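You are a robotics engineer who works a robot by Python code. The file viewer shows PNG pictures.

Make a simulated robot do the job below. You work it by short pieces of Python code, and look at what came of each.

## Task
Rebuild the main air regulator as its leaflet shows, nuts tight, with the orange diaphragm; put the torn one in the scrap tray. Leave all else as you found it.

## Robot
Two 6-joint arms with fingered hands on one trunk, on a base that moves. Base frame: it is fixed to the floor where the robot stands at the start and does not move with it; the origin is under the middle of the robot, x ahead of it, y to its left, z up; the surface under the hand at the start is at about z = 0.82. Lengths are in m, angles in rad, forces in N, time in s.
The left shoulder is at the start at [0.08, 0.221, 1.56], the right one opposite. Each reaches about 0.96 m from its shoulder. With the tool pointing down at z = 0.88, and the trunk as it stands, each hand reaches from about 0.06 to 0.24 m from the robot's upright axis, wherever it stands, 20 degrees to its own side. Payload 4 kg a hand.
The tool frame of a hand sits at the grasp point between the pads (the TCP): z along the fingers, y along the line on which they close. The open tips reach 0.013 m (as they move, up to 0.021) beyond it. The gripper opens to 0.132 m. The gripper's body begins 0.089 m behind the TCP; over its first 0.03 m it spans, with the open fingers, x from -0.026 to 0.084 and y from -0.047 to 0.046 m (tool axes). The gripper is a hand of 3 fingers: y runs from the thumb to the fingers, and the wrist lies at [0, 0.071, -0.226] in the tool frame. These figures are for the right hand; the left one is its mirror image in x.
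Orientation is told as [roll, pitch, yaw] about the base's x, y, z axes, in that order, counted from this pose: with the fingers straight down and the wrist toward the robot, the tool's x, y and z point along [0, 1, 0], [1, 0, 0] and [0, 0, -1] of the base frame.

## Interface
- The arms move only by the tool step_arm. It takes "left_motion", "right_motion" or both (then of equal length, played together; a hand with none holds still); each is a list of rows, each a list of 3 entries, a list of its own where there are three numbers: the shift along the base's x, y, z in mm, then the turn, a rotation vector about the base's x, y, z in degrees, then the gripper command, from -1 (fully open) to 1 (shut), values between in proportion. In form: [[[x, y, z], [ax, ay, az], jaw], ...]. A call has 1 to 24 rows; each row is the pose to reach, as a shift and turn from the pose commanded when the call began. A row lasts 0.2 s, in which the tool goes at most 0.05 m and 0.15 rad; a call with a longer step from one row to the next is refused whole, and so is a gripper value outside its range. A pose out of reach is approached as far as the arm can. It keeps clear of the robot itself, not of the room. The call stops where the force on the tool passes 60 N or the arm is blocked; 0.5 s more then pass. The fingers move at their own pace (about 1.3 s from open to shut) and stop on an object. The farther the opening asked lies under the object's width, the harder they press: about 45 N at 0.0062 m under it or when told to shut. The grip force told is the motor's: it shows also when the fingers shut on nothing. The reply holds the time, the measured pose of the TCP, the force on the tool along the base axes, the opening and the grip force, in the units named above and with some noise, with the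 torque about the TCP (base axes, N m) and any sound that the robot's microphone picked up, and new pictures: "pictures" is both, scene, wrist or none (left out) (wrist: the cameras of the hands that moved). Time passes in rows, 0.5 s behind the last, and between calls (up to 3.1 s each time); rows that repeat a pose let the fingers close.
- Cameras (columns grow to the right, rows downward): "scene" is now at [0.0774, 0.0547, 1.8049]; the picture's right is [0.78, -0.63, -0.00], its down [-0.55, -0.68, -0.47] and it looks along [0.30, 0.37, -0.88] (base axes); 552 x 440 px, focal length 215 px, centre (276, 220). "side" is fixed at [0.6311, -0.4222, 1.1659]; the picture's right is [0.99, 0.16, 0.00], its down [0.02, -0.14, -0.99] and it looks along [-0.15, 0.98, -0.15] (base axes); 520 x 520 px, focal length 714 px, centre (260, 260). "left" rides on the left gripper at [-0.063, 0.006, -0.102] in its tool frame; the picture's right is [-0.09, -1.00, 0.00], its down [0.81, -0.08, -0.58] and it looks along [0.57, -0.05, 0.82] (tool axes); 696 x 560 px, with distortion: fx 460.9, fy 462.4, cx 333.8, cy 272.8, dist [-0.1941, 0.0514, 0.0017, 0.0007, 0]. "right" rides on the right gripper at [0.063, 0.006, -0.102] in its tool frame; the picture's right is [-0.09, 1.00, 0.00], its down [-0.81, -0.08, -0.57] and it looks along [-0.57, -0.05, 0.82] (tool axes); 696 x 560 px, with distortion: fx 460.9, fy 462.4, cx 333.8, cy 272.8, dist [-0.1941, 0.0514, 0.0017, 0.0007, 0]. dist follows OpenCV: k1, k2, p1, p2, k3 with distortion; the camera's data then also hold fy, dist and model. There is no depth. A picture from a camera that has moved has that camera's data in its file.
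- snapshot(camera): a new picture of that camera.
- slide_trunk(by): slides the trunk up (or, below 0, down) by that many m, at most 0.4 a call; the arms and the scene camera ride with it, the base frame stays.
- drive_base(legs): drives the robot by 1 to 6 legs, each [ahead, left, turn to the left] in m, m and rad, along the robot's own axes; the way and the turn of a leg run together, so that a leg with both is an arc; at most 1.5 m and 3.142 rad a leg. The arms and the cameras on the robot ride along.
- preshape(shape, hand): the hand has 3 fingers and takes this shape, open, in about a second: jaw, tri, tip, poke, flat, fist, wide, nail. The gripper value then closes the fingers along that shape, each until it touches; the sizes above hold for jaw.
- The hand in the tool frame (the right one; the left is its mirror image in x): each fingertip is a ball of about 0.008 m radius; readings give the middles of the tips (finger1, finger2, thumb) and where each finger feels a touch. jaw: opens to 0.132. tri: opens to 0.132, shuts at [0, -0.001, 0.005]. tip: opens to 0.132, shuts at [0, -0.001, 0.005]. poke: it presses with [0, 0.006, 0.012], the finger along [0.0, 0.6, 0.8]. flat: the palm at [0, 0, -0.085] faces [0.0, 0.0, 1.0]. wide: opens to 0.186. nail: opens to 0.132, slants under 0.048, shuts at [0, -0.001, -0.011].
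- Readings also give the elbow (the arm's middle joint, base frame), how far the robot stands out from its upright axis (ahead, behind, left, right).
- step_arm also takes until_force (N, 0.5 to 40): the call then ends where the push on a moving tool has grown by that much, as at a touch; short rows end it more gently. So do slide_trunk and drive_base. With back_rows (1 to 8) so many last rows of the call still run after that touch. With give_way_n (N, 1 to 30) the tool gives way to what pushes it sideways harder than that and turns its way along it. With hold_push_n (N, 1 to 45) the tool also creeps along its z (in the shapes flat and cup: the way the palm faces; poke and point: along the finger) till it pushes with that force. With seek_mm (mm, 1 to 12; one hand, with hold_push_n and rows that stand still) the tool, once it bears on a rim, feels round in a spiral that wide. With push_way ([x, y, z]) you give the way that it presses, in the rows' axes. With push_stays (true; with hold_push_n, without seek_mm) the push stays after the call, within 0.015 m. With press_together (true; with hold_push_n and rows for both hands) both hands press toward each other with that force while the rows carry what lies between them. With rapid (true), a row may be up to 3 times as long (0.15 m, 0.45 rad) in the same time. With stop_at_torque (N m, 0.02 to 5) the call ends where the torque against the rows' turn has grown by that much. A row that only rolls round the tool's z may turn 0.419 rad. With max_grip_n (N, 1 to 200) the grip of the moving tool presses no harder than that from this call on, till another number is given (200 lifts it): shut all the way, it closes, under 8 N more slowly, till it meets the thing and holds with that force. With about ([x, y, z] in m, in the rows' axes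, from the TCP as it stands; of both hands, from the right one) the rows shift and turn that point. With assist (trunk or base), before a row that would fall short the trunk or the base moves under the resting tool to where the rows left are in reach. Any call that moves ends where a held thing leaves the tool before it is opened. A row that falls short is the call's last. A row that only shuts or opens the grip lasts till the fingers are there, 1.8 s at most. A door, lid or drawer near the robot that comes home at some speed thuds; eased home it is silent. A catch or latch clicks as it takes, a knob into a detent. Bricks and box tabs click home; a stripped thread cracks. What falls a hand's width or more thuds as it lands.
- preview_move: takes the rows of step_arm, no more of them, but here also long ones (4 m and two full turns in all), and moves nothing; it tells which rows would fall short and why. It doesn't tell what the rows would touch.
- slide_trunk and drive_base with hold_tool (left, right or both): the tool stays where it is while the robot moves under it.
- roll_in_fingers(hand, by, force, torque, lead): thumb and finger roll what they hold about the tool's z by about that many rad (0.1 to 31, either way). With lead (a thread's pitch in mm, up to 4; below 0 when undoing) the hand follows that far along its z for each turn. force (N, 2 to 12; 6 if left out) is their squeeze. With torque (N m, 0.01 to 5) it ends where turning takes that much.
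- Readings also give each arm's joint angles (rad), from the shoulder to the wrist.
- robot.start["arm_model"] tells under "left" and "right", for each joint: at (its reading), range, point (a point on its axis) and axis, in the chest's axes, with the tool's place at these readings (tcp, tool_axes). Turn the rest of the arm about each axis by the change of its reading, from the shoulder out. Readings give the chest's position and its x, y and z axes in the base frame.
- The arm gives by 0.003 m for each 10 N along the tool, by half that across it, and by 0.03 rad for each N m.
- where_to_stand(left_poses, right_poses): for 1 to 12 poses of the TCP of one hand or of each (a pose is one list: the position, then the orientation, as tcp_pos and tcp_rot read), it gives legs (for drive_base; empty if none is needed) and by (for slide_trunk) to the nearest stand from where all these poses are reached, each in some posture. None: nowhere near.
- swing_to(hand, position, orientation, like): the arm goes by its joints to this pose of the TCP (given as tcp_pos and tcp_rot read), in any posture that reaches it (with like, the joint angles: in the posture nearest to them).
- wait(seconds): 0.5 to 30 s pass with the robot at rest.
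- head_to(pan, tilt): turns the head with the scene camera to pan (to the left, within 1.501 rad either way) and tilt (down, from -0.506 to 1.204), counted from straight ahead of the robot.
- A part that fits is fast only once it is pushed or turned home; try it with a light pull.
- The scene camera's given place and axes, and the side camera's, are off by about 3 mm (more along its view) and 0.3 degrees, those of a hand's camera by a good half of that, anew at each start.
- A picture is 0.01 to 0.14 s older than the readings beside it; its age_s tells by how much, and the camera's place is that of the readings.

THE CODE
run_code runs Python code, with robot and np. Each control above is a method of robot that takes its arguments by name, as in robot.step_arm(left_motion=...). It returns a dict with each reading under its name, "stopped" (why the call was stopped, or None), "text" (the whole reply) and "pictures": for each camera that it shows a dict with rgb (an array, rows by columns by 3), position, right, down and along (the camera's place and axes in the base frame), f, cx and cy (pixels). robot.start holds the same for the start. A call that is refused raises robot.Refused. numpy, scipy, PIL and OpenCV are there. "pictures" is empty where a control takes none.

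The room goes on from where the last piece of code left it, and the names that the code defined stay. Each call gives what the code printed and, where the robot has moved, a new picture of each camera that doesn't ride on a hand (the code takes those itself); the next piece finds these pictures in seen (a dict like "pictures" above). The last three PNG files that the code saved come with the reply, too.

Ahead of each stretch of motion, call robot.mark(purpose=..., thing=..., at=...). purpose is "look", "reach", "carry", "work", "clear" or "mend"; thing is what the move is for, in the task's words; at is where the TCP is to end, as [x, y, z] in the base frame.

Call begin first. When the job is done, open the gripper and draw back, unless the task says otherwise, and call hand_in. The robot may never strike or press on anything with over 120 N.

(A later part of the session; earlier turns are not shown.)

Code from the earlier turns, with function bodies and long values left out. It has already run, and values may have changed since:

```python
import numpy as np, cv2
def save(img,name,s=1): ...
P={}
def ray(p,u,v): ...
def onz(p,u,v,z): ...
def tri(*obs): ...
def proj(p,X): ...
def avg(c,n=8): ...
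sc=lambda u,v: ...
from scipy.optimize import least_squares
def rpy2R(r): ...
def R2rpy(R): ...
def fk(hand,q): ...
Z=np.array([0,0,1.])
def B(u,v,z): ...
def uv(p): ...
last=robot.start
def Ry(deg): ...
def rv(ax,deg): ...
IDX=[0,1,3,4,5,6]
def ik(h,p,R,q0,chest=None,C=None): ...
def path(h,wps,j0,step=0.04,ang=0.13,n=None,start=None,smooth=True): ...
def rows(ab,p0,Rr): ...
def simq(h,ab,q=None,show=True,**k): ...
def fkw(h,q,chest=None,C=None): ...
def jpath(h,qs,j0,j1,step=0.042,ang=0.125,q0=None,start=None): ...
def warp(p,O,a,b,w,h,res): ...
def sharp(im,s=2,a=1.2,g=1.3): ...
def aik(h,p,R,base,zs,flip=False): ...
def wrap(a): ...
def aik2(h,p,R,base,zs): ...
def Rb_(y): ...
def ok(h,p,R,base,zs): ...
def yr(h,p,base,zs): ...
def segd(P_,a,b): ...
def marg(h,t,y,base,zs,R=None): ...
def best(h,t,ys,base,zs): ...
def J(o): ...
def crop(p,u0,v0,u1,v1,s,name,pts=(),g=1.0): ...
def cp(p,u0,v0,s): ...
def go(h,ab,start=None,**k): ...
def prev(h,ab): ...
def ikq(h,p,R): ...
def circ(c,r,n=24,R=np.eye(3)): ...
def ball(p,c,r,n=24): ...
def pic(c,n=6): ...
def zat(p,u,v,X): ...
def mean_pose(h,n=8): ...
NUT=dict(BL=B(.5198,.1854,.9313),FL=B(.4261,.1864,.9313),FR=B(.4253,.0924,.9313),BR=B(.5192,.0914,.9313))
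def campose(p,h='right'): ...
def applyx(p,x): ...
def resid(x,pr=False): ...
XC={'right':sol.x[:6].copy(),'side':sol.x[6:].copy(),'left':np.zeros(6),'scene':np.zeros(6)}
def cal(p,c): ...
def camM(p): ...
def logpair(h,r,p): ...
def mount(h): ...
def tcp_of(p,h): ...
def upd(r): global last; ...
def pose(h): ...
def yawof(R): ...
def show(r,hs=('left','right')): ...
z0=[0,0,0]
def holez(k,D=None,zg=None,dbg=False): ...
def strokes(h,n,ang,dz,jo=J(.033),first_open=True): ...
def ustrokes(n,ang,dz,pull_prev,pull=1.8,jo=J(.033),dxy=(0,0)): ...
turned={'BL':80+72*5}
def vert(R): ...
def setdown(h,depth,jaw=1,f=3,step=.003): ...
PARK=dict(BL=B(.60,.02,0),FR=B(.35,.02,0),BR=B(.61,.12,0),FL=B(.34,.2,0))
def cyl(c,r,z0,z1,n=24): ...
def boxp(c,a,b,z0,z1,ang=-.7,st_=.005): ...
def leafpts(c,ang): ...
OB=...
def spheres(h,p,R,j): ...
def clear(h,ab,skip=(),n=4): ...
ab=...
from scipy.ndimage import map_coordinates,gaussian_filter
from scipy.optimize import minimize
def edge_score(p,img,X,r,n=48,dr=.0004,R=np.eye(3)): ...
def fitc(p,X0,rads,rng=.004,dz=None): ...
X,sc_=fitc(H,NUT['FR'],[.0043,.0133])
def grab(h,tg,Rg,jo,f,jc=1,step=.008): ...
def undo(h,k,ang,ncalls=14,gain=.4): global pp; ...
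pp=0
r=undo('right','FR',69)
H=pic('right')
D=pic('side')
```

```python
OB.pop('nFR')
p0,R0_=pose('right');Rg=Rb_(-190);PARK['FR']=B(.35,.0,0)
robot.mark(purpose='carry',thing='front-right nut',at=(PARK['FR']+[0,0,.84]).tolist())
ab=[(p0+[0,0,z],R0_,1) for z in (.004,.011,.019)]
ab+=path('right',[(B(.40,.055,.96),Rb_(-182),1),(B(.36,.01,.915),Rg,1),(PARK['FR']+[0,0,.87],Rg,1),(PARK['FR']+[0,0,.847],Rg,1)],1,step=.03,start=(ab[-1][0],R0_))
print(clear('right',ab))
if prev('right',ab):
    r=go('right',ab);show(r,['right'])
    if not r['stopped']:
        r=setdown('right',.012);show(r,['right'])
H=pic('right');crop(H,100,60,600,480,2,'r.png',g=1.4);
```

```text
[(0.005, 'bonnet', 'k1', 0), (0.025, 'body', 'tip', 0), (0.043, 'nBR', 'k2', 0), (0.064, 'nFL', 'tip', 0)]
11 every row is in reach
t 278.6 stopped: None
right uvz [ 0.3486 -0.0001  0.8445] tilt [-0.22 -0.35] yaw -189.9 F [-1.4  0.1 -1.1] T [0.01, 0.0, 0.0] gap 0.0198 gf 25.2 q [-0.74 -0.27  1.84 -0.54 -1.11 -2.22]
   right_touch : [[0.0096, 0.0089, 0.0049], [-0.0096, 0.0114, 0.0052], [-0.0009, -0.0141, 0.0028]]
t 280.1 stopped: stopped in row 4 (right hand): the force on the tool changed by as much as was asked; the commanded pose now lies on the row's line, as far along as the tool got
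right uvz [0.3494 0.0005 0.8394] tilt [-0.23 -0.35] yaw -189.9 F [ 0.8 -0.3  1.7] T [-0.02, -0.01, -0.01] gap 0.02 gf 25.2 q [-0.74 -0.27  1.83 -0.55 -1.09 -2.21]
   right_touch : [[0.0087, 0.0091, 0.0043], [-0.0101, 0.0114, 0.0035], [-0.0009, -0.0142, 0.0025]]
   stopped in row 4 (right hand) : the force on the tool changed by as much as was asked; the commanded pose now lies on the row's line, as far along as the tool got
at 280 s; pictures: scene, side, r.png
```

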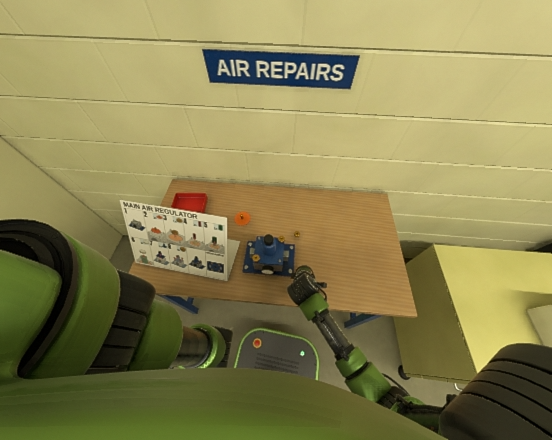

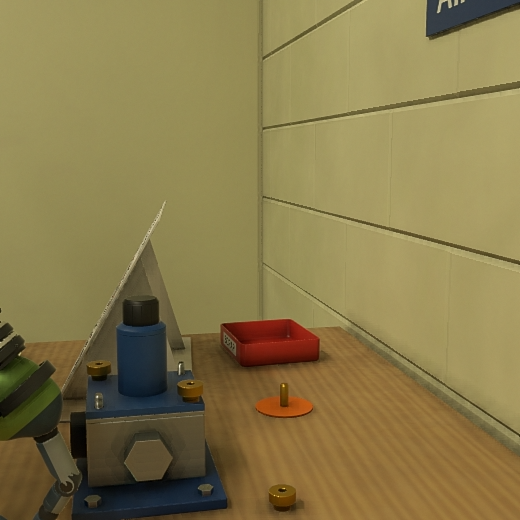

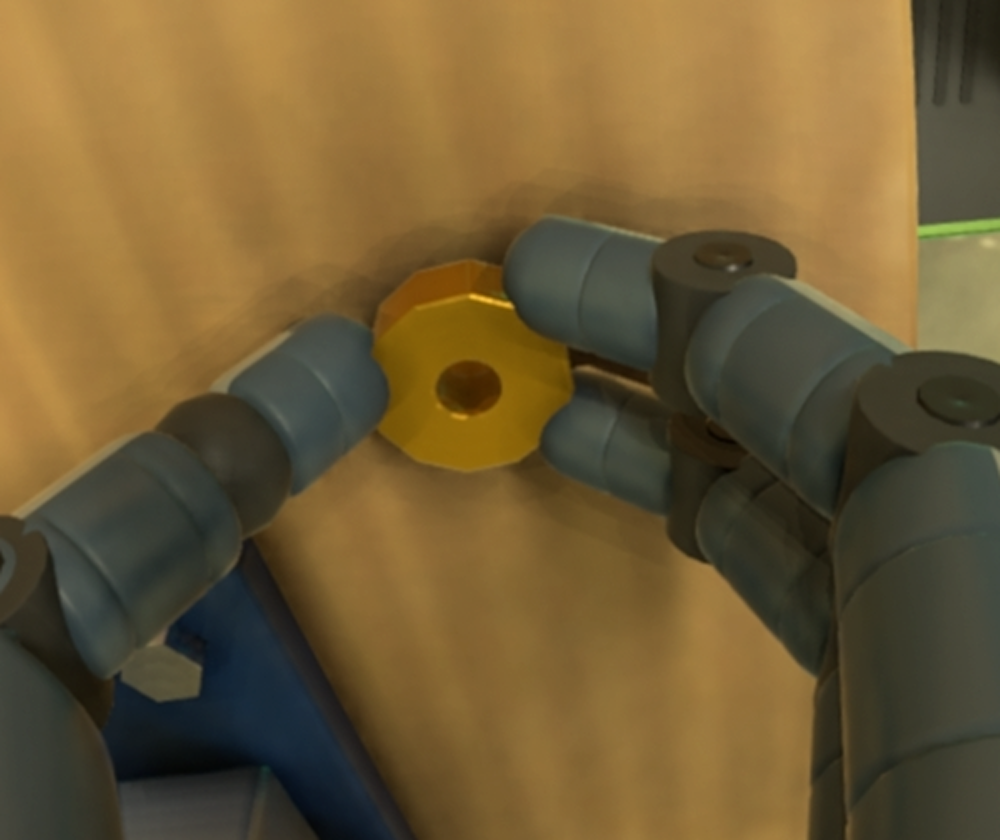

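```python
X,_=fitc(H,pose('right')[0]*[1,1,0]+[0,0,.8383],[.0043,.0133]);PARK['FR']=X;print(uv(X));OB['nFR']=cyl(X,.0135,.82,.838)
for k,ys in (('FL',(-182,-180,-140,-108,-104)),('BR',(-174,-171,-140,-105,-101))):
    for yv in ys: print(k,yv,ikq('left',NUT[k],Rb_(yv))[IDX],clear('left',[(NUT[k]+[0,0,.003],Rb_(yv),J(.033))],['n'+k],2))
p0,R0_=pose('right');WAITR=B(.44,-.17,1.0)
abR=[(p0,R0_,J(.036)),(p0+[0,0,.012],R0_,J(.036))]
abR+=path('right',[(p0+B(.005,-.012,.06),Rb_(-193),J(.04)),(WAITR,Rb_(-205),J(.08))],J(.036),start=(abR[-1][0],R0_),n=12)
qg=ikq('left',NUT['FL']+[0,0,.03],Rb_(-176));qm=ikq('left',B(.33,.27,1.01),Rb_(-150))
abL=jpath('left',[qm,qg],-1,J(.04));abL=[(p,R,max(j,-1+min(1,(i+1)/10)*(1+J(.04)))) for i,(p,R,j) in enumerate(abL)]
simq('left',abL);print(clear('left',abL),clear('right',abR));prev('left',abL);prev('right',abR)
```

```text
[0.3498 0.0019 0.8383]
FL -182 [-0.2568 -0.2861  2.1017 -0.2372 -1.1602 -2.7754] [(0.007, 'bonnet', 'k1', 0), (0.015, 'body', 'tip', 0)]
FL -180 [-0.2653 -0.2837  2.0997 -0.2652 -1.1713 -2.7312] [(0.007, 'bonnet', 'tip', 0), (0.015, 'body', 'tip', 0)]
FL -140 [-0.3823 -0.1891  2.0193 -0.641  -1.5461 -2.0172] [(0.007, 'bonnet', 'tip', 0), (0.015, 'body', 'tip', 0)]
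FL -108 [-0.3922 -0.0853  1.9194 -0.7259 -1.902  -1.5925] [(0.008, 'bonnet', 'tip', 0), (0.015, 'body', 'tip', 0)]
FL -104 [-0.3889 -0.0726  1.9064 -0.7257 -1.9445 -1.5413] [(0.007, 'bonnet', 'k2', 0), (0.015, 'body', 'tip', 0)]
BR -174 [-0.4141  0.0622  1.7571 -0.4141 -1.2569 -2.4852] [(0.002, 'bonnet', 'k1', 0), (0.015, 'body', 'tip', 0)]
BR -171 [-0.4213  0.0683  1.7499 -0.4453 -1.2801 -2.4298] [(0.004, 'bonnet', 'k2', 0), (0.015, 'body', 'tip', 0)]
BR -140 [-0.4703  0.1521  1.6466 -0.6632 -1.573  -1.9302] [(0.007, 'bonnet', 'tip', 0), (0.015, 'body', 'tip', 0)]
BR -105 [-0.468   0.2671  1.4928 -0.7035 -1.928  -1.4408] [(0.008, 'bonnet', 'tip', 0), (0.015, 'body', 'tip', 0)]
BR -101 [-0.4643  0.2799  1.4748 -0.695  -1.966  -1.3839] [(0.007, 'bonnet', 'tip', 0), (0.015, 'body', 'tip', 0)]
0 [0.157 0.617 1.05 ] [ 1.59 -0.23  2.41 -0.07 -1.48 -2.75] 0.0
1 [0.19  0.594 1.041] [ 1.45 -0.27  2.42 -0.12 -1.48 -2.7 ] 0.0
2 [0.22  0.568 1.034] [ 1.3  -0.31  2.43 -0.18 -1.48 -2.65] 0.0
3 [0.248 0.538 1.027] [ 1.14 -0.34  2.44 -0.24 -1.48 -2.6 ] 0.0
4 [0.272 0.505 1.022] [ 0.97 -0.38  2.45 -0.29 -1.48 -2.56] 0.0
5 [0.292 0.47  1.017] [ 0.8  -0.42  2.46 -0.34 -1.48 -2.51] 0.0
6 [0.306 0.438 1.014] [ 0.63 -0.45  2.47 -0.38 -1.48 -2.48] 0.0
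7 [0.317 0.406 1.013] [ 0.47 -0.47  2.48 -0.42 -1.48 -2.45] 0.0
8 [0.324 0.377 1.011] [ 0.32 -0.49  2.49 -0.45 -1.48 -2.43] 0.0
9 [0.329 0.348 1.011] [ 0.18 -0.5   2.49 -0.47 -1.48 -2.41] 0.0
10 [0.331 0.319 1.01 ] [ 0.04 -0.51  2.49 -0.48 -1.48 -2.4 ] 0.0
11 [0.332 0.292 1.01 ] [-0.09 -0.52  2.49 -0.49 -1.48 -2.39] 0.0
12 [0.333 0.265 1.008] [-0.2  -0.51  2.49 -0.49 -1.47 -2.4 ] 0.0
13 [0.354 0.243 0.994] [-0.24 -0.46  2.41 -0.45 -1.43 -2.46] 0.0
14 [0.38  0.22  0.979] [-0.27 -0.38  2.32 -0.4  -1.37 -2.54] 0.0
15 [0.409 0.197 0.966] [-0.28 -0.3   2.22 -0.34 -1.31 -2.63] 0.0
16 [0.426 0.185 0.961] [-0.28 -0.26  2.17 -0.31 -1.28 -2.68] 0.0
[(0.013, 'bonnet', 'k2', 16), (0.02, 'nFL', 'tip', 16), (0.042, 'body', 'tip', 16), (0.062, 'leaf', 'k1', 14)] [(0.004, 'nFR', 'tip', 0), (0.032, 'body', 'k2', 0), (0.055, 'bonnet', 'box', 0), (0.122, 'nFL', 'box', 0)]
17 left hand would fall short: row 6, 7, 8, 9, 10, 11, 12, 13, 14, 15, 16, 17 (row 6: the arm would meet the robot's body; short by 0.026 m and 0.087 rad; another posture of the arm reaches the last pose; with assist the robot looks for a place from which the rows are in reach)
14 every row is in reach
at 280 s; pictures: scene, side
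```

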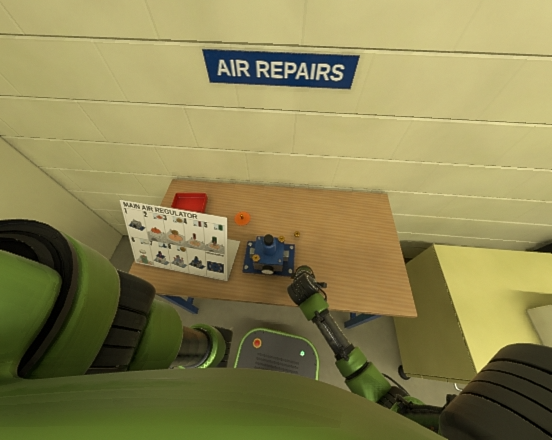

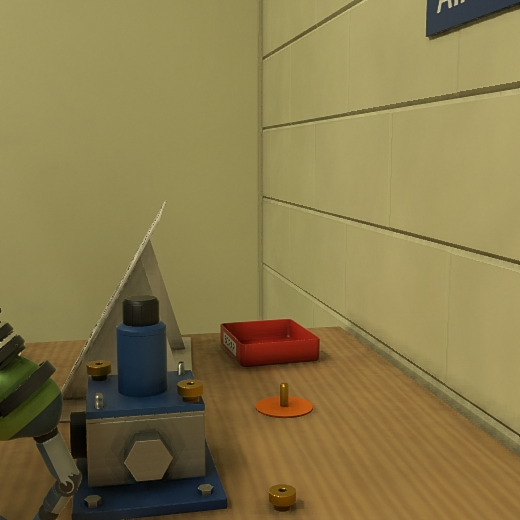

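```python
qa=np.array([1.0,-.2,0,2.38,-.35,-1.55,-2.45]);qb=np.array([0.1,-.24,0,2.35,-.45,-1.52,-2.42])
abL=jpath('left',[qa,qb,qg],-1,J(.04));abL=[(p,R,max(j,-1+min(1,(i+1)/6)*(1+J(.04)))) for i,(p,R,j) in enumerate(abL)]
simq('left',abL);print(clear('left',abL));okL=prev('left',abL)
def both(abL,abR,**k):
    n=max(len(abL),len(abR));abL=abL+[abL[-1]]*(n-len(abL));abR=abR+[abR[-1]]*(n-len(abR))
    return dict(left_motion=rows(abL,*pose('left')),right_motion=rows(abR,*pose('right')),**k)
def handdist(abL,abR):
    n=max(len(abL),len(abR));abL=abL+[abL[-1]]*(n-len(abL));abR=abR+[abR[-1]]*(n-len(abR))
    return min((round(np.linalg.norm(a[1]-b[1])-a[2]-b[2],3),i,a[0],b[0]) for i in range(n) for a in spheres('left',*abL[i]) for b in spheres('right',*abR[i]))
print(handdist(abL,abR));print(robot.preview_move(**both(abL,abR))['text'])
```

```text
0 [0.16  0.625 1.054] [ 1.57 -0.2   2.4  -0.1  -1.5  -2.71] 0.0
1 [0.2   0.616 1.052] [ 1.41 -0.2   2.39 -0.2  -1.52 -2.6 ] 0.0
2 [0.24  0.603 1.05 ] [ 1.26 -0.19  2.38 -0.27 -1.54 -2.52] 0.0
3 [0.277 0.585 1.049] [ 1.12 -0.19  2.38 -0.32 -1.55 -2.47] 0.0
4 [0.312 0.562 1.048] [ 0.98 -0.19  2.37 -0.36 -1.56 -2.45] 0.0
5 [0.343 0.535 1.046] [ 0.84 -0.19  2.37 -0.38 -1.55 -2.44] 0.0
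6 [0.37  0.503 1.044] [ 0.71 -0.2   2.37 -0.4  -1.55 -2.44] 0.0
7 [0.392 0.468 1.042] [ 0.58 -0.21  2.36 -0.42 -1.55 -2.43] 0.0
8 [0.409 0.43  1.039] [ 0.44 -0.21  2.36 -0.43 -1.54 -2.43] 0.0
9 [0.422 0.391 1.036] [ 0.31 -0.22  2.36 -0.44 -1.54 -2.43] 0.0
10 [0.43  0.352 1.032] [ 0.19 -0.23  2.35 -0.45 -1.53 -2.42] 0.0
11 [0.433 0.313 1.027] [ 0.07 -0.24  2.34 -0.45 -1.52 -2.43] 0.0
12 [0.434 0.284 1.018] [-0.02 -0.24  2.32 -0.43 -1.49 -2.45] 0.0
13 [0.434 0.259 1.007] [-0.09 -0.25  2.29 -0.41 -1.45 -2.49] 0.0
14 [0.433 0.237 0.995] [-0.15 -0.25  2.26 -0.39 -1.41 -2.54] 0.0
15 [0.431 0.216 0.982] [-0.2  -0.26  2.23 -0.36 -1.36 -2.59] 0.0
16 [0.428 0.196 0.968] [-0.26 -0.26  2.19 -0.33 -1.31 -2.65] 0.0
17 [0.426 0.185 0.961] [-0.28 -0.26  2.17 -0.31 -1.28 -2.68] 0.0
[(-0.001, 'leaf', 'k2', 12), (0.013, 'bonnet', 'k2', 17), (0.02, 'nFL', 'tip', 17), (0.042, 'body', 'tip', 17)]
18 every row is in reach
(np.float64(0.18), 0, 'fore', 'wrist')
every row is in reach
left fingertips at the last pose, as now bent (base frame): [[0.256, 0.31, 0.954], [0.266, 0.289, 0.954], [0.395, 0.364, 0.955]]
right fingertips at the last pose, as now bent (base frame): [[0.458, -0.006, 0.994], [0.457, 0.019, 0.994], [0.491, 0.004, 0.997]]
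at 280 s; pictures: scene, side
```

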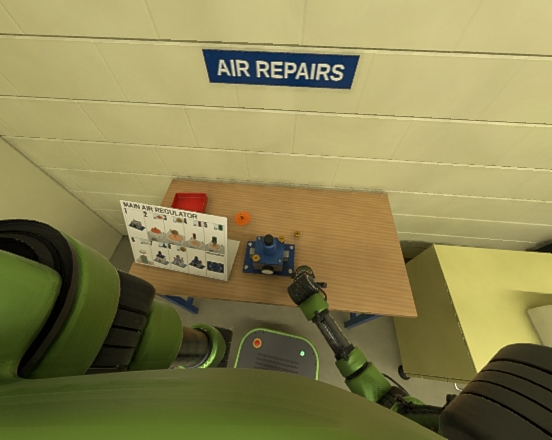

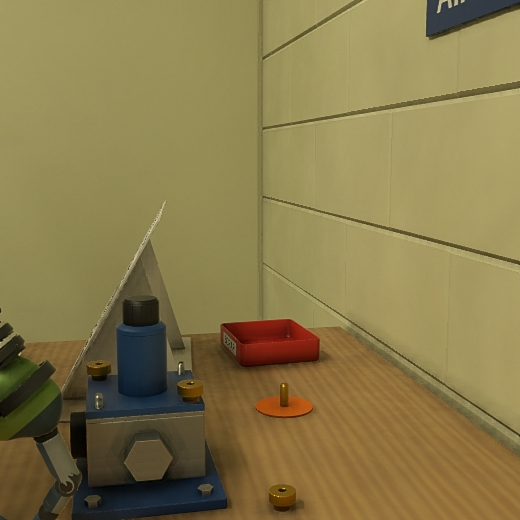

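```python
qa=np.array([.95,-.25,0,2.42,-.35,-1.55,-2.45]);qb=np.array([-.02,-.39,0,2.43,-.45,-1.52,-2.42])
abL=jpath('left',[qa,qb,qg],-1,J(.04));abL=[(p,R,max(j,-1+min(1,(i+1)/6)*(1+J(.04)))) for i,(p,R,j) in enumerate(abL)]
c=clear('left',abL);print(c,[uv(a[0]).round(3).tolist() for a in abL[8:]]);t=robot.preview_move(**both(abL,abR))['text'];print(t)
if t.startswith('every') and min(x[0] for x in c if x[1]=='leaf')>.025:
    robot.mark(purpose='reach',thing='front-left nut',at=NUT['FL'].tolist())
    r=upd(robot.preshape(shape='tip',hand='left'))
    r=upd(robot.step_arm(**both(abL,abR)));show(r)
    H=pic('left');X,sc_=fitc(H,NUT['FL'],[.0043,.0133]);print(uv(X),uv(NUT['FL']),sc_)
    pr_,Rr=pose('left');tips=[pr_+Rr@np.array(t) for t in last['left_fingertips']]
    crop(H,0,0,696,560,2,'l.png',[circ(X,.0133),circ(X,.0043,12)]+[ball(H,t,.008) for t in tips],g=1.3);
```

```text
[(0.013, 'bonnet', 'k2', 17), (0.02, 'nFL', 'tip', 17), (0.035, 'leaf', 'k2', 13), (0.042, 'body', 'tip', 17)] [[0.369, 0.412, 1.028], [0.373, 0.378, 1.022], [0.373, 0.345, 1.018], [0.373, 0.313, 1.014], [0.375, 0.283, 1.013], [0.383, 0.26, 1.004], [0.393, 0.239, 0.993], [0.405, 0.219, 0.98], [0.418, 0.197, 0.967], [0.426, 0.185, 0.961]]
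every row is in reach
left fingertips at the last pose, as now bent (base frame): [[0.256, 0.31, 0.954], [0.266, 0.289, 0.954], [0.395, 0.364, 0.955]]
right fingertips at the last pose, as now bent (base frame): [[0.458, -0.006, 0.994], [0.457, 0.019, 0.994], [0.491, 0.004, 0.997]]
t 286.0 stopped: None
left uvz [0.425  0.1869 0.9597] tilt [-0.04  0.08] yaw -176.1 F [-0.1 -0.7  0.1] T [-0.01, -0.01, 0.01] gap 0.0387 gf 0.1 q [-0.3  -0.27  2.18 -0.32 -1.28 -2.66]
right uvz [ 0.4393 -0.1701  1.0001] tilt [0.02 0.08] yaw -205.2 F [ 0.6 -0.3  0.4] T [0.02, 0.04, -0.02] gap 0.0788 gf 0.1 q [-0.15 -0.1   2.15 -0.3  -1.41 -2.72]
[0.4252 0.1884 0.9308] [0.4256 0.1854 0.9308] 13.331303799251234
at 286 s; pictures: scene, side, l.png
```

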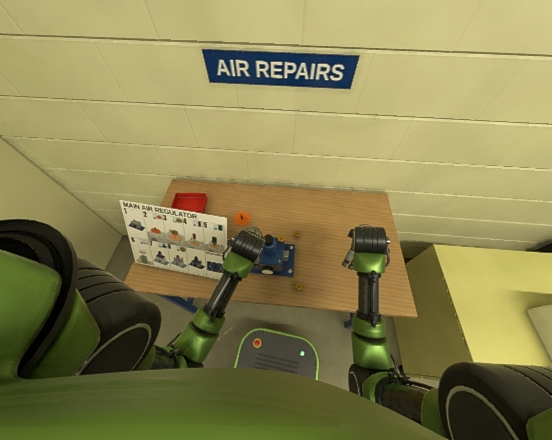

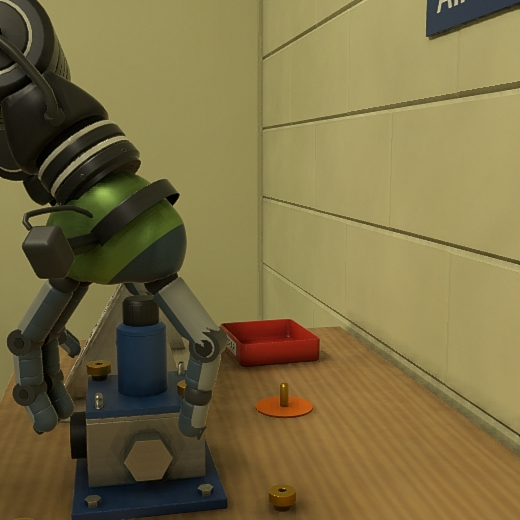

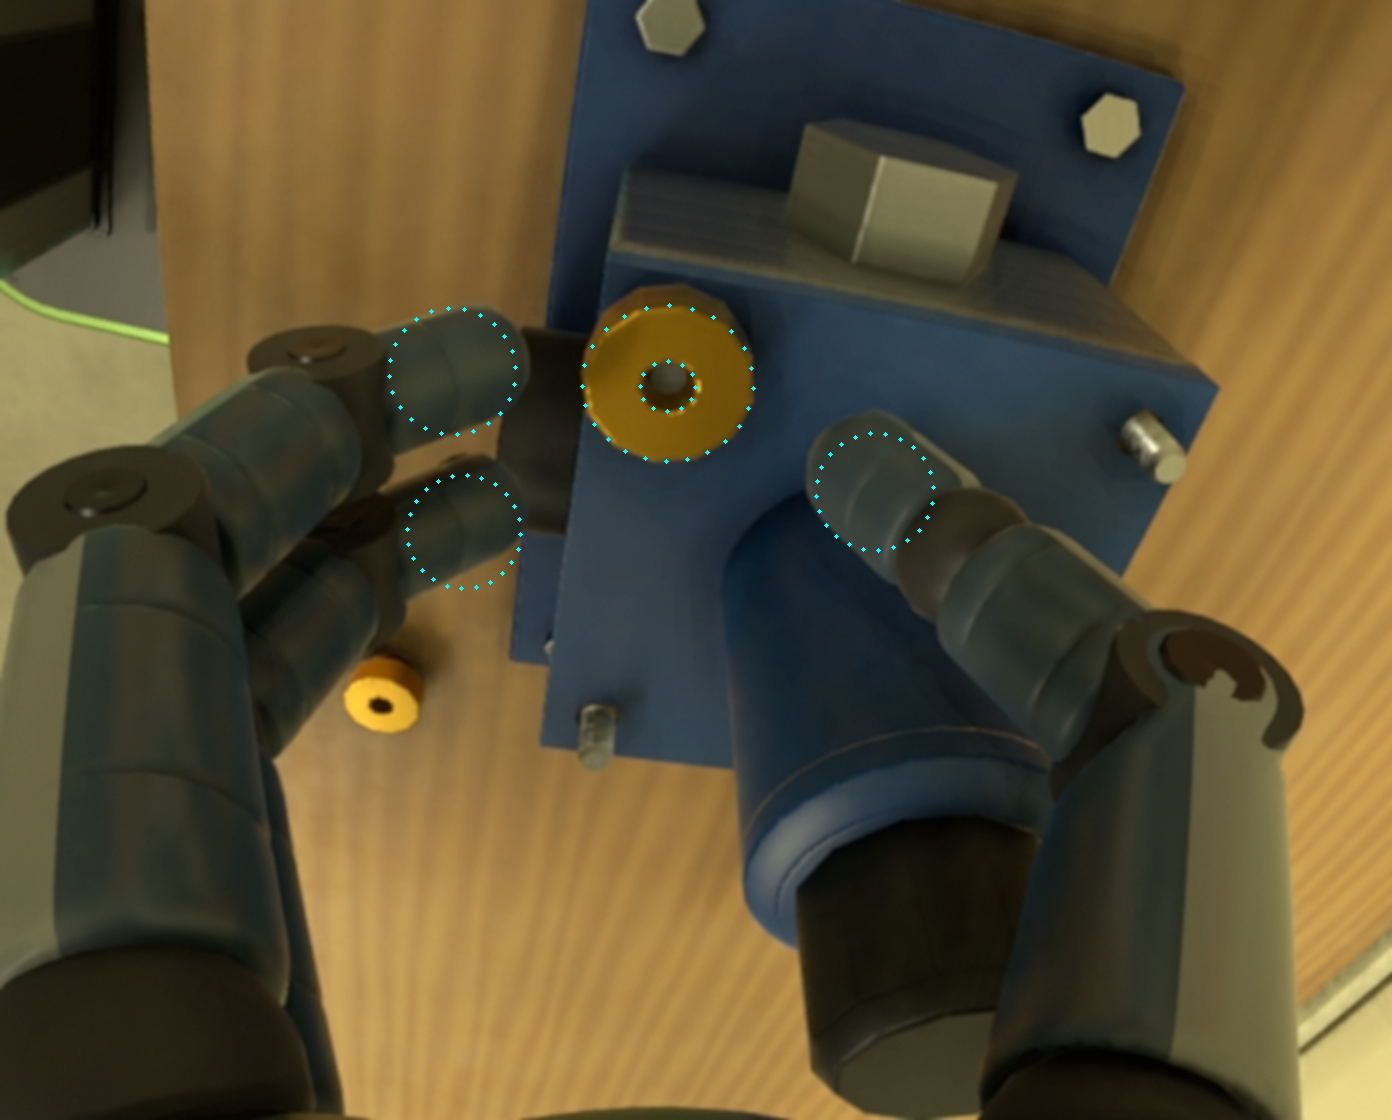

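```python
hl=cp(H,0,0,2);Hr=H['raw'];Hr=dict(Hr);Hr['pos0']=np.array(Hr['position'])
FE=[(B(.4255,.1853,.9308),hl(669,385)),(B(.5279,.2316,.8367),hl(1110,125)),(B(.5472,.2456,.8303),hl(1184,89)),(B(.5322,.1962,.9122),hl(1218,388)),(PARK['FR'],hl(381,704))]
TP=[(tips[0],hl(463,370)),(tips[1],hl(466,513)),(tips[2],hl(870,472))] if proj(H,tips[0])[0][1]<proj(H,tips[1])[0][1] else [(tips[1],hl(463,370)),(tips[0],hl(466,513)),(tips[2],hl(870,472))]
def res2(x):
    q=applyx(Hr,x);o=[]
    for X,(p,u,v) in FE: o+=list((proj(q,X)[0]-[u,v])/1.8)
    for X,(p,u,v) in TP: o+=list((proj(q,X)[0]-[u,v])/3.5)
    return np.r_[o,x[:3]/.0017,x[3:]/.003]
s2=least_squares(res2,np.zeros(6),x_scale=.001);print(s2.x*1000,res2(s2.x).round(1),res2(np.zeros(6)).round(1));XC['left']=s2.x.copy()
H=cal(H,'left');hl=cp(H,0,0,2)
print('stud BL',uv(tri(hl(1169,464),(cal(D,'side'),40+846/6-.42,290+433/6-.42))[0]), 'FR',uv(onz(*hl(593,757),.9265)))
NUT['FL']=B(.4255,.1853,.9308)
r=grab('left',NUT['FL']+[0,0,.0003],Rb_(-180),J(.034),22,step=.012);show(r,['left'])
H=pic('left');X,sc_=fitc(H,NUT['FL'],[.0043,.0133]);print(uv(X),pose('left')[1].T@(X-pose('left')[0]))
crop(H,100,60,600,480,2,'l.png',[circ(NUT['FL'],.0135)],g=1.4);
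```

```text
[-0.1455  2.3833 -3.1346 -4.5717 -1.5229 -0.8944] [-0.   1.1 -0.1  0.3  0.1 -0.7  0.1  0.3 -1.   2.5 -0.3 -2.4  0.7 -0.3
  0.2 -0.  -0.1  1.4 -1.8 -1.5 -0.5 -0.3] [-0.7  5.5  0.9  2.5  1.3  1.3  2.   4.  -2.3  6.1 -1.5  0.2 -0.3  2.6
  0.6  2.8  0.   0.   0.   0.   0.   0. ]
stud BL [0.5191 0.1848 0.9263] FR [0.4234 0.0925 0.9265]
t 288.3 stopped: None
left uvz [0.4275 0.1849 0.9308] tilt [-0.19  0.05] yaw -179.9 F [ 1.1 -0.4 -0.1] T [-0.05, 0.06, -0.04] gap 0.0198 gf 22.2 q [-0.28 -0.29  2.11 -0.28 -1.18 -2.72]
   left_mean force : [0.43, 0.23, -0.19]
   left_touch : [[-0.0093, 0.0121, 0.005], [0.0098, 0.0122, 0.0059], [-0.0014, -0.0125, 0.0036]]
   right_mean force : [0.2, 0.12, 0.11]
[0.4255 0.1856 0.9308] [-0.0007  0.0019  0.0001]
at 288 s; pictures: scene, side, l.png
```

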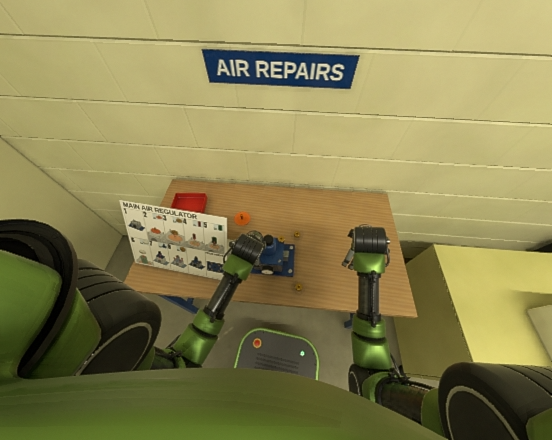

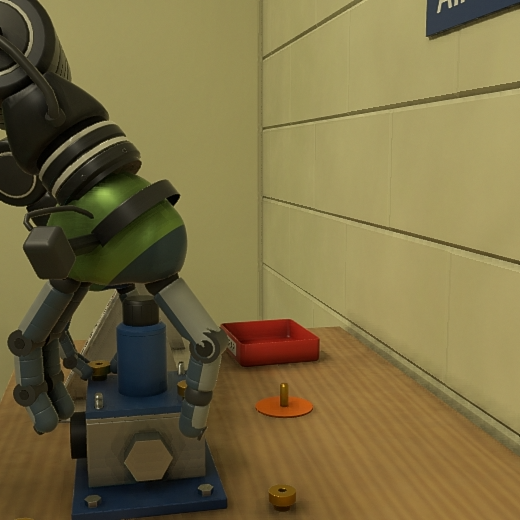

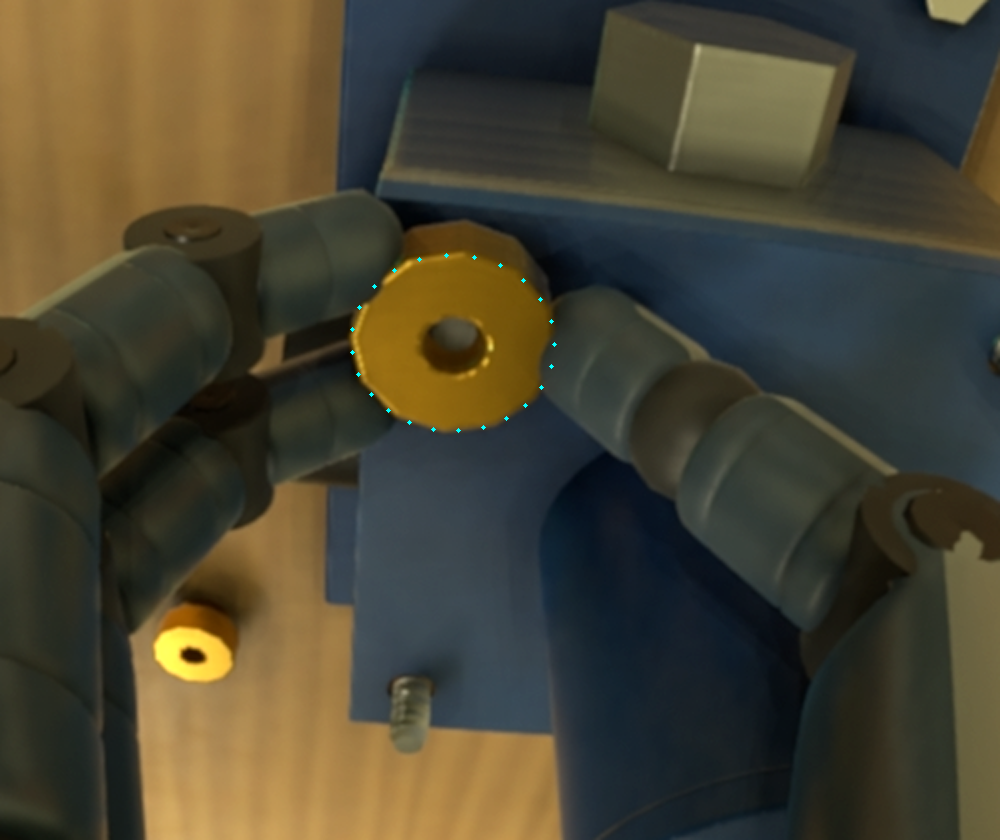

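```python
robot.mark(purpose='work',thing='front-left nut',at=NUT['FL'].tolist())
Dref=pic('side',8)
r=upd(robot.step_arm(left_motion=[[z0,[0,0,a],1] for a in (6,27,49,71.6)],stop_at_torque=.6));show(r,['left'])
turned['FL']=72;pp=0
if not r['stopped']: r=undo('left','FL',71.6,ncalls=4)
H=pic('left');D=pic('side',8)
crop(H,100,60,600,480,2,'l.png',[circ(NUT['FL'],.0135)],g=1.4)
save(np.hstack([crop(Dref,70,285,190,435,6,None,g=1.4),crop(D,70,285,190,435,6,None,g=1.4)]),'d.png')
```

```text
t 289.8 stopped: None
left uvz [0.4294 0.1863 0.9315] tilt [0.45 0.05] yaw -108.2 F [3.1 5.2 0.3] T [-0.01, 0.02, -0.06] gap 0.0198 gf 22.4 q [-0.4  -0.09  1.93 -0.74 -1.9  -1.59]
   left_touch : [[-0.0096, 0.0121, 0.0046], [0.0085, 0.0101, 0.0044], [-0.0023, -0.0125, 0.0042]]
t 298.6 215.2 nut z 0.9297 (12) [0.4297 0.1858 0.9316] F [3.4, 7.1, 0.2] Tz -0.02 gap 0.0198 []
t 307.1 358.4 nut z 0.9346 (3) [0.4276 0.1852 0.9303] F [2.6, 2.0, 0.0] Tz -0.03 gap 0.0214 []
t 315.4 501.59999999999997 nut z 0.9461 (4) [0.4265 0.1832 0.9308] F [5.2, 2.1, 0.9] Tz -0.04 gap 0.0209 []
t 324.1 644.8 nut z 0.9485 (2) [0.4252 0.1836 0.9328] F [6.6, -1.0, -0.6] Tz -0.03 gap 0.0201 []
at 324 s; pictures: scene, side, l.png, d.png
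```

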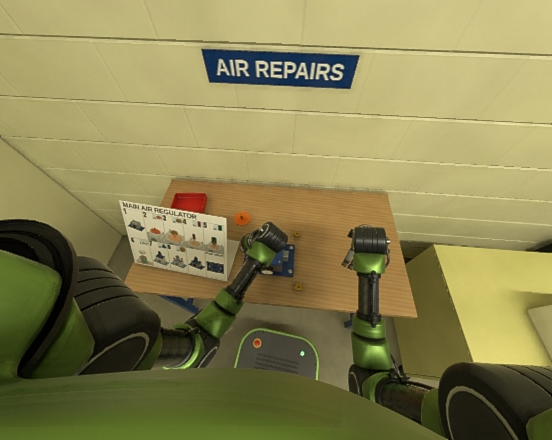

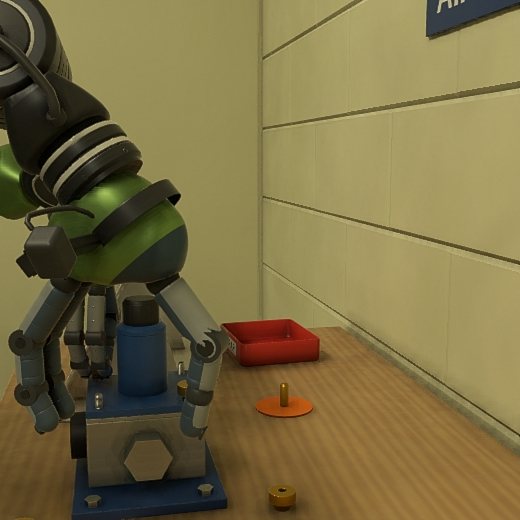

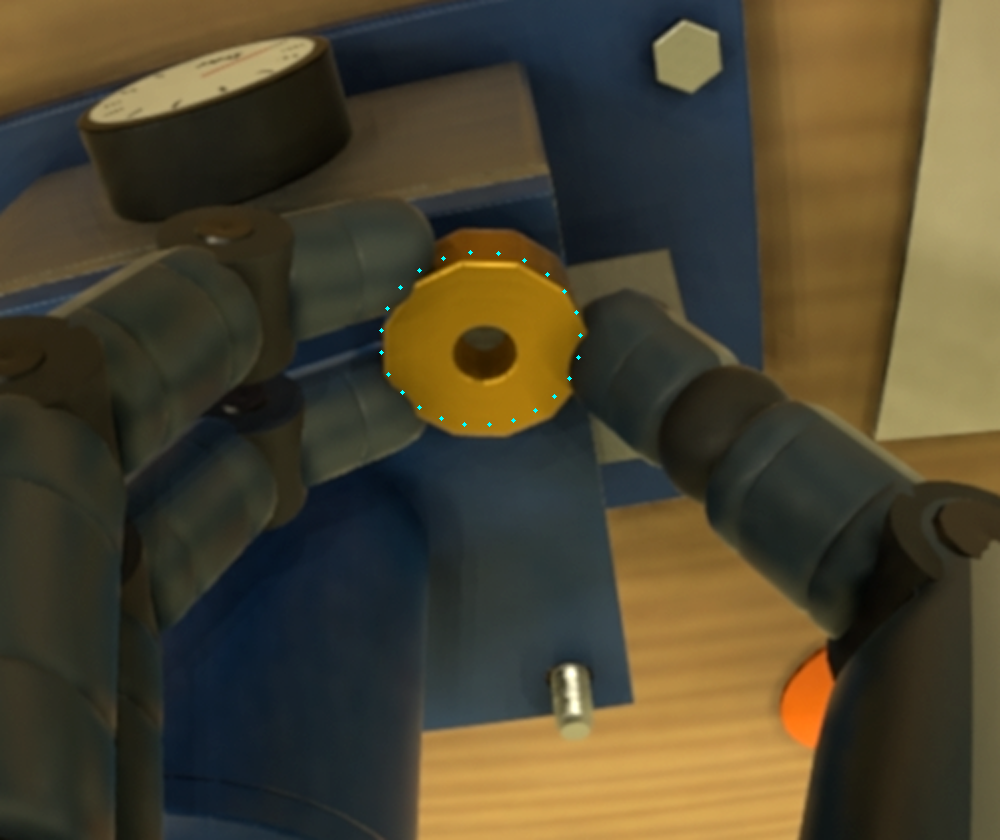

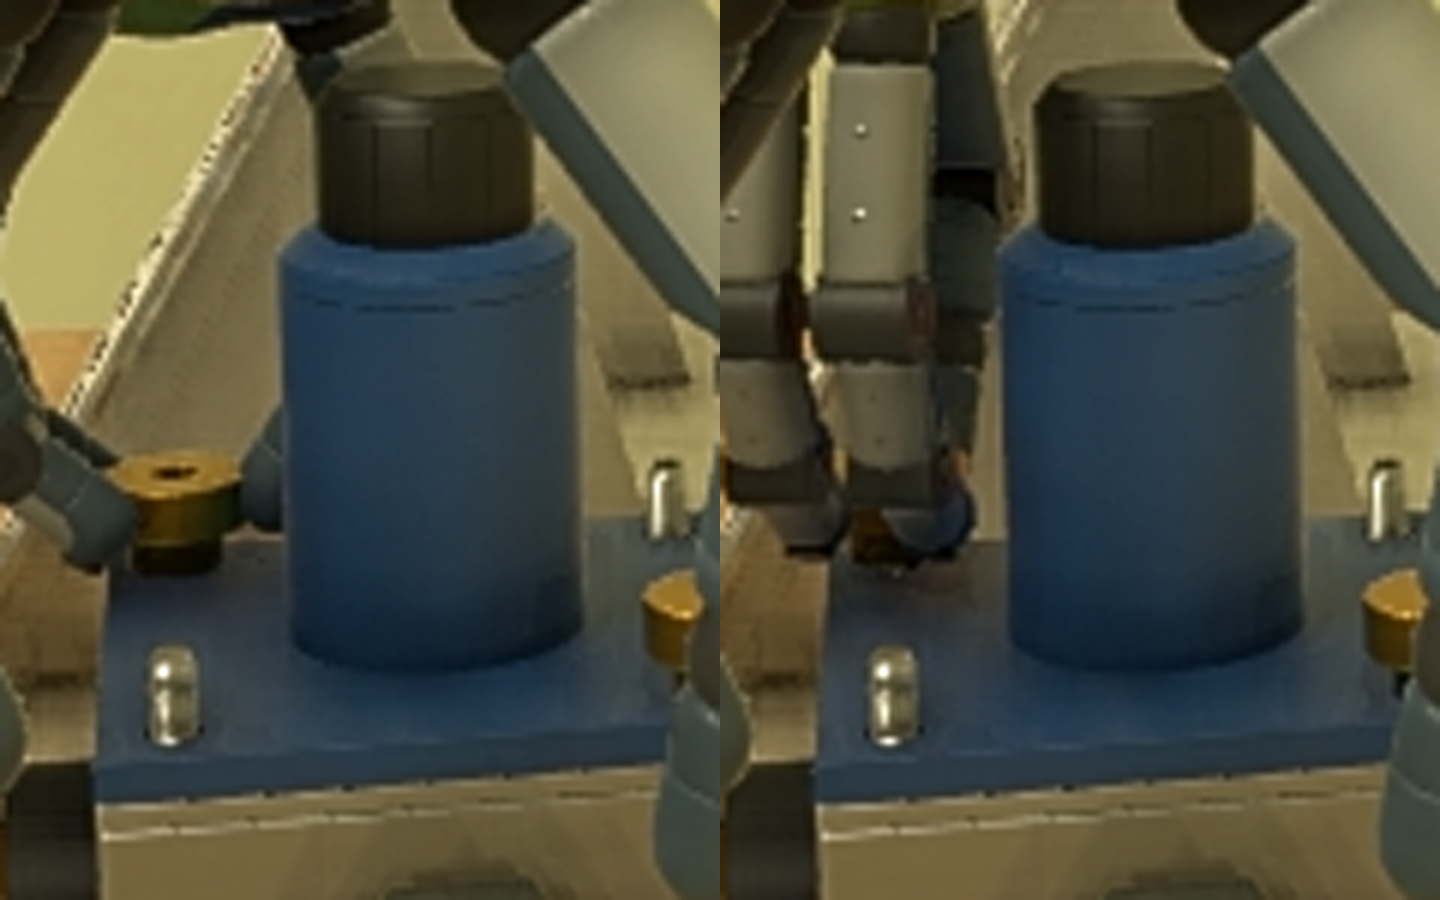

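```python
def undo(h,k,ang,ncalls=14,gain=.09):
    global pp
    for i in range(ncalls):
        p,R=pose(h)
        pull=1.8 if turned[k]+2*ang>=1600 else 0
        F=np.array(last[h+'_contact_force']);e=(NUT[k]-p)*1000
        dxy=tuple(np.clip(F[:2]*gain+e[:2]*.08,-.8,.8).round(2))
        ez=(.9306+min(turned[k],1650)/360*.0011-(p[2]-(.0005 if pp else 0)))*1000
        dz=float(np.clip(.22+.15*ez,-.1,.55))
        r=upd(robot.step_arm(**{h+'_motion':ustrokes(2,ang,dz,pp,pull=pull,dxy=dxy)}));pp=pull;turned[k]+=2*ang
        p,R=pose(h);z,s_=holez(k)
        print('t',r['time_s'],round(turned[k]),'nut z %.4f (%.0f)'%(z,s_),uv(p),'F',r[h+'_contact_force'],'Tz',r[h+'_torque'][2],'gap',r[h+'_finger_gap'],[x for x in r if 'lean' in x or 'sound' in x or 'heard' in x])
        if r['stopped']: print(r['stopped']);break
        if pull and r[h+'_contact_force'][2]>-1.8: print('free?');break
    return r
r=undo('left','FL',71.6,ncalls=9)
H=pic('left');D=pic('side',8)
crop(H,100,60,600,480,2,'l.png',[circ(NUT['FL'],.0135)],g=1.4);crop(D,70,285,190,435,6,'d.png',g=1.4);
```

```text
t 333.2 788 nut z 0.9312 (3) [0.427  0.1835 0.9327] F [5.3, 1.5, -0.9] Tz -0.01 gap 0.0194 []
t 341.7 931 nut z 0.9489 (2) [0.4248 0.1855 0.9327] F [2.5, 0.6, -0.2] Tz -0.06 gap 0.0217 []
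t 349.1 1074 nut z 0.9326 (5) [0.4264 0.1848 0.935 ] F [1.8, 3.8, 0.1] Tz -0.04 gap 0.0173 []
t 357.8 1218 nut z 0.9319 (5) [0.4265 0.186  0.9331] F [2.1, 2.0, -0.2] Tz -0.02 gap 0.0208 []
t 365.3 1361 nut z 0.9324 (2) [0.4266 0.1848 0.9342] F [1.6, 1.3, 0.1] Tz 0.0 gap 0.0213 []
t 373.3 1504 nut z 0.9339 (1) [0.424  0.1848 0.9348] F [0.4, 1.3, 0.7] Tz -0.06 gap 0.0214 []
t 381.0 1647 nut z 0.9368 (4) [0.4262 0.1858 0.94  ] F [0.2, 0.1, 0.5] Tz 0.0 gap 0.02 []
free?
at 381 s; pictures: scene, side, l.png, d.png
```

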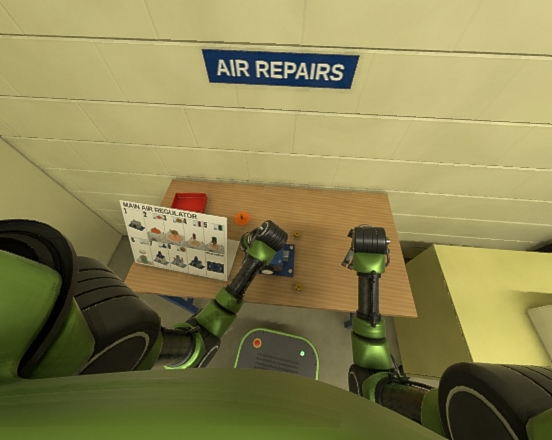

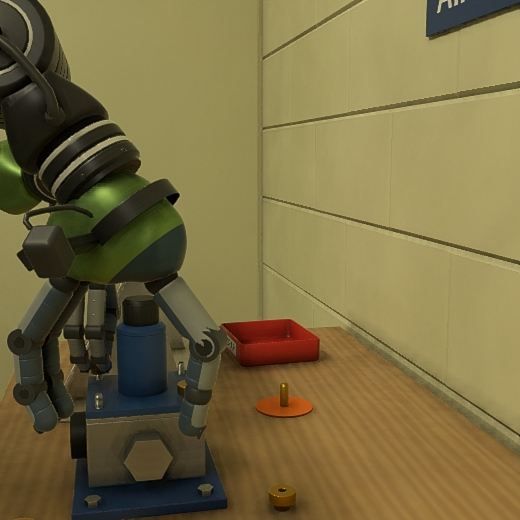

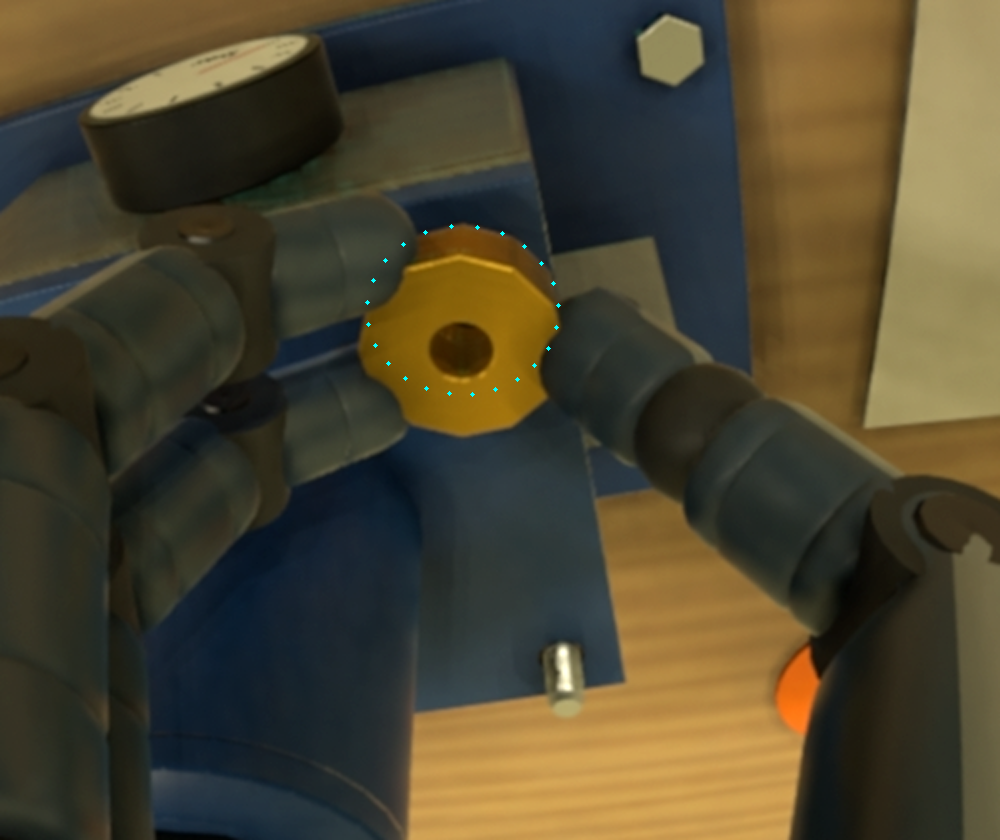

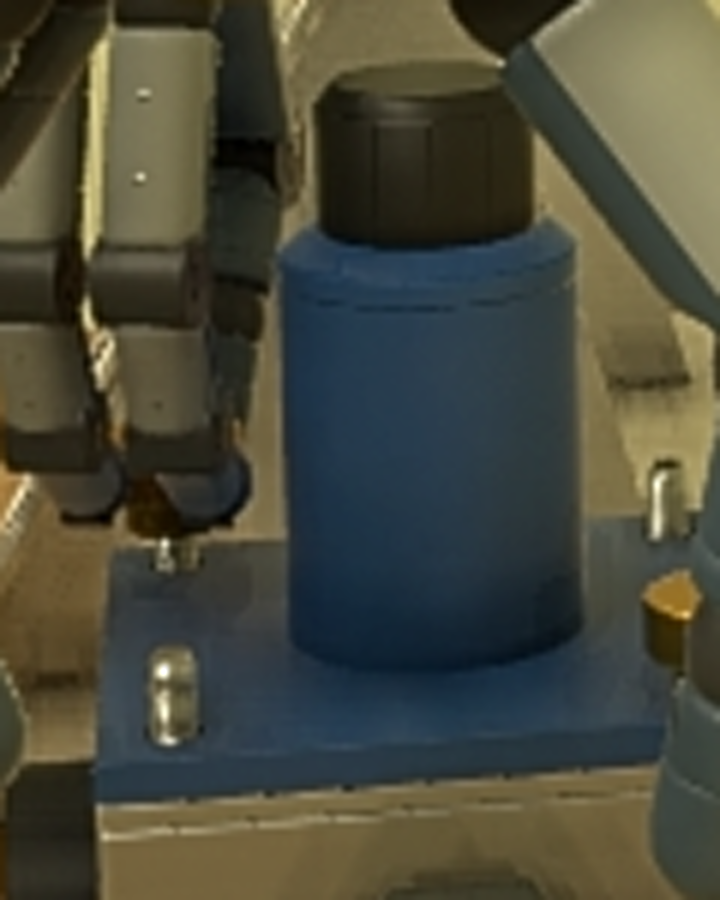

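```python
OB.pop('nFL')
p0,R0_=pose('left');Rg=Rb_(-125);PARK['FL']=B(.345,.205,0)
robot.mark(purpose='carry',thing='front-left nut',at=(PARK['FL']+[0,0,.84]).tolist())
ab=[(p0+[0,0,.004],R0_,1),(p0+[0,0,.011],rv(Z,-2)@R0_,1),(p0+[0,0,.019],rv(Z,-5)@R0_,1)]
ab+=path('left',[(B(.39,.195,.958),Rb_(-122),1),(B(.35,.205,.915),Rg,1),(PARK['FL']+[0,0,.87],Rg,1),(PARK['FL']+[0,0,.847],Rg,1)],1,step=.03,start=(ab[-1][0],ab[-1][1]))
print(clear('left',ab))
if prev('left',ab):
    r=go('left',ab);show(r,['left'])
    if not r['stopped']:
        r=setdown('left',.012);show(r,['left'])
H=pic('left');crop(H,100,60,600,480,2,'l.png',g=1.4);
```

```text
[(0.009, 'bonnet', 'k2', 0), (0.025, 'body', 'tip', 0), (0.053, 'leaf', 'k1', 9), (0.088, 'nBR', 'k2', 0)]
10 every row is in reach
t 383.6 stopped: None
left uvz [0.3437 0.2042 0.845 ] tilt [-0.12 -0.  ] yaw -124.7 F [0.1 1.1 0.2] T [-0.02, 0.01, 0.02] gap 0.0195 gf 15.8 q [-0.51 -0.36  1.92 -0.7  -1.57 -1.54]
   left_touch : [[-0.0079, 0.0124, 0.0056], [0.0078, 0.0094, 0.0057], [0.0004, -0.0119, 0.0036]]
t 385.1 stopped: stopped in row 4 (left hand): the force on the tool changed by as much as was asked; the commanded pose now lies on the row's line, as far along as the tool got
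left uvz [0.3448 0.2031 0.8377] tilt [-0.    0.01] yaw -124.8 F [0.2 1.2 0.4] T [0.02, -0.01, 0.04] gap 0.0196 gf 17.9 q [-0.51 -0.36  1.89 -0.7  -1.56 -1.52]
   left_touch : [[-0.008, 0.0122, 0.0041], [0.0079, 0.0097, 0.0043], [0.0005, -0.0126, 0.0042]]
   stopped in row 4 (left hand) : the force on the tool changed by as much as was asked; the commanded pose now lies on the row's line, as far along as the tool got
at 385 s; pictures: scene, side, l.png
```

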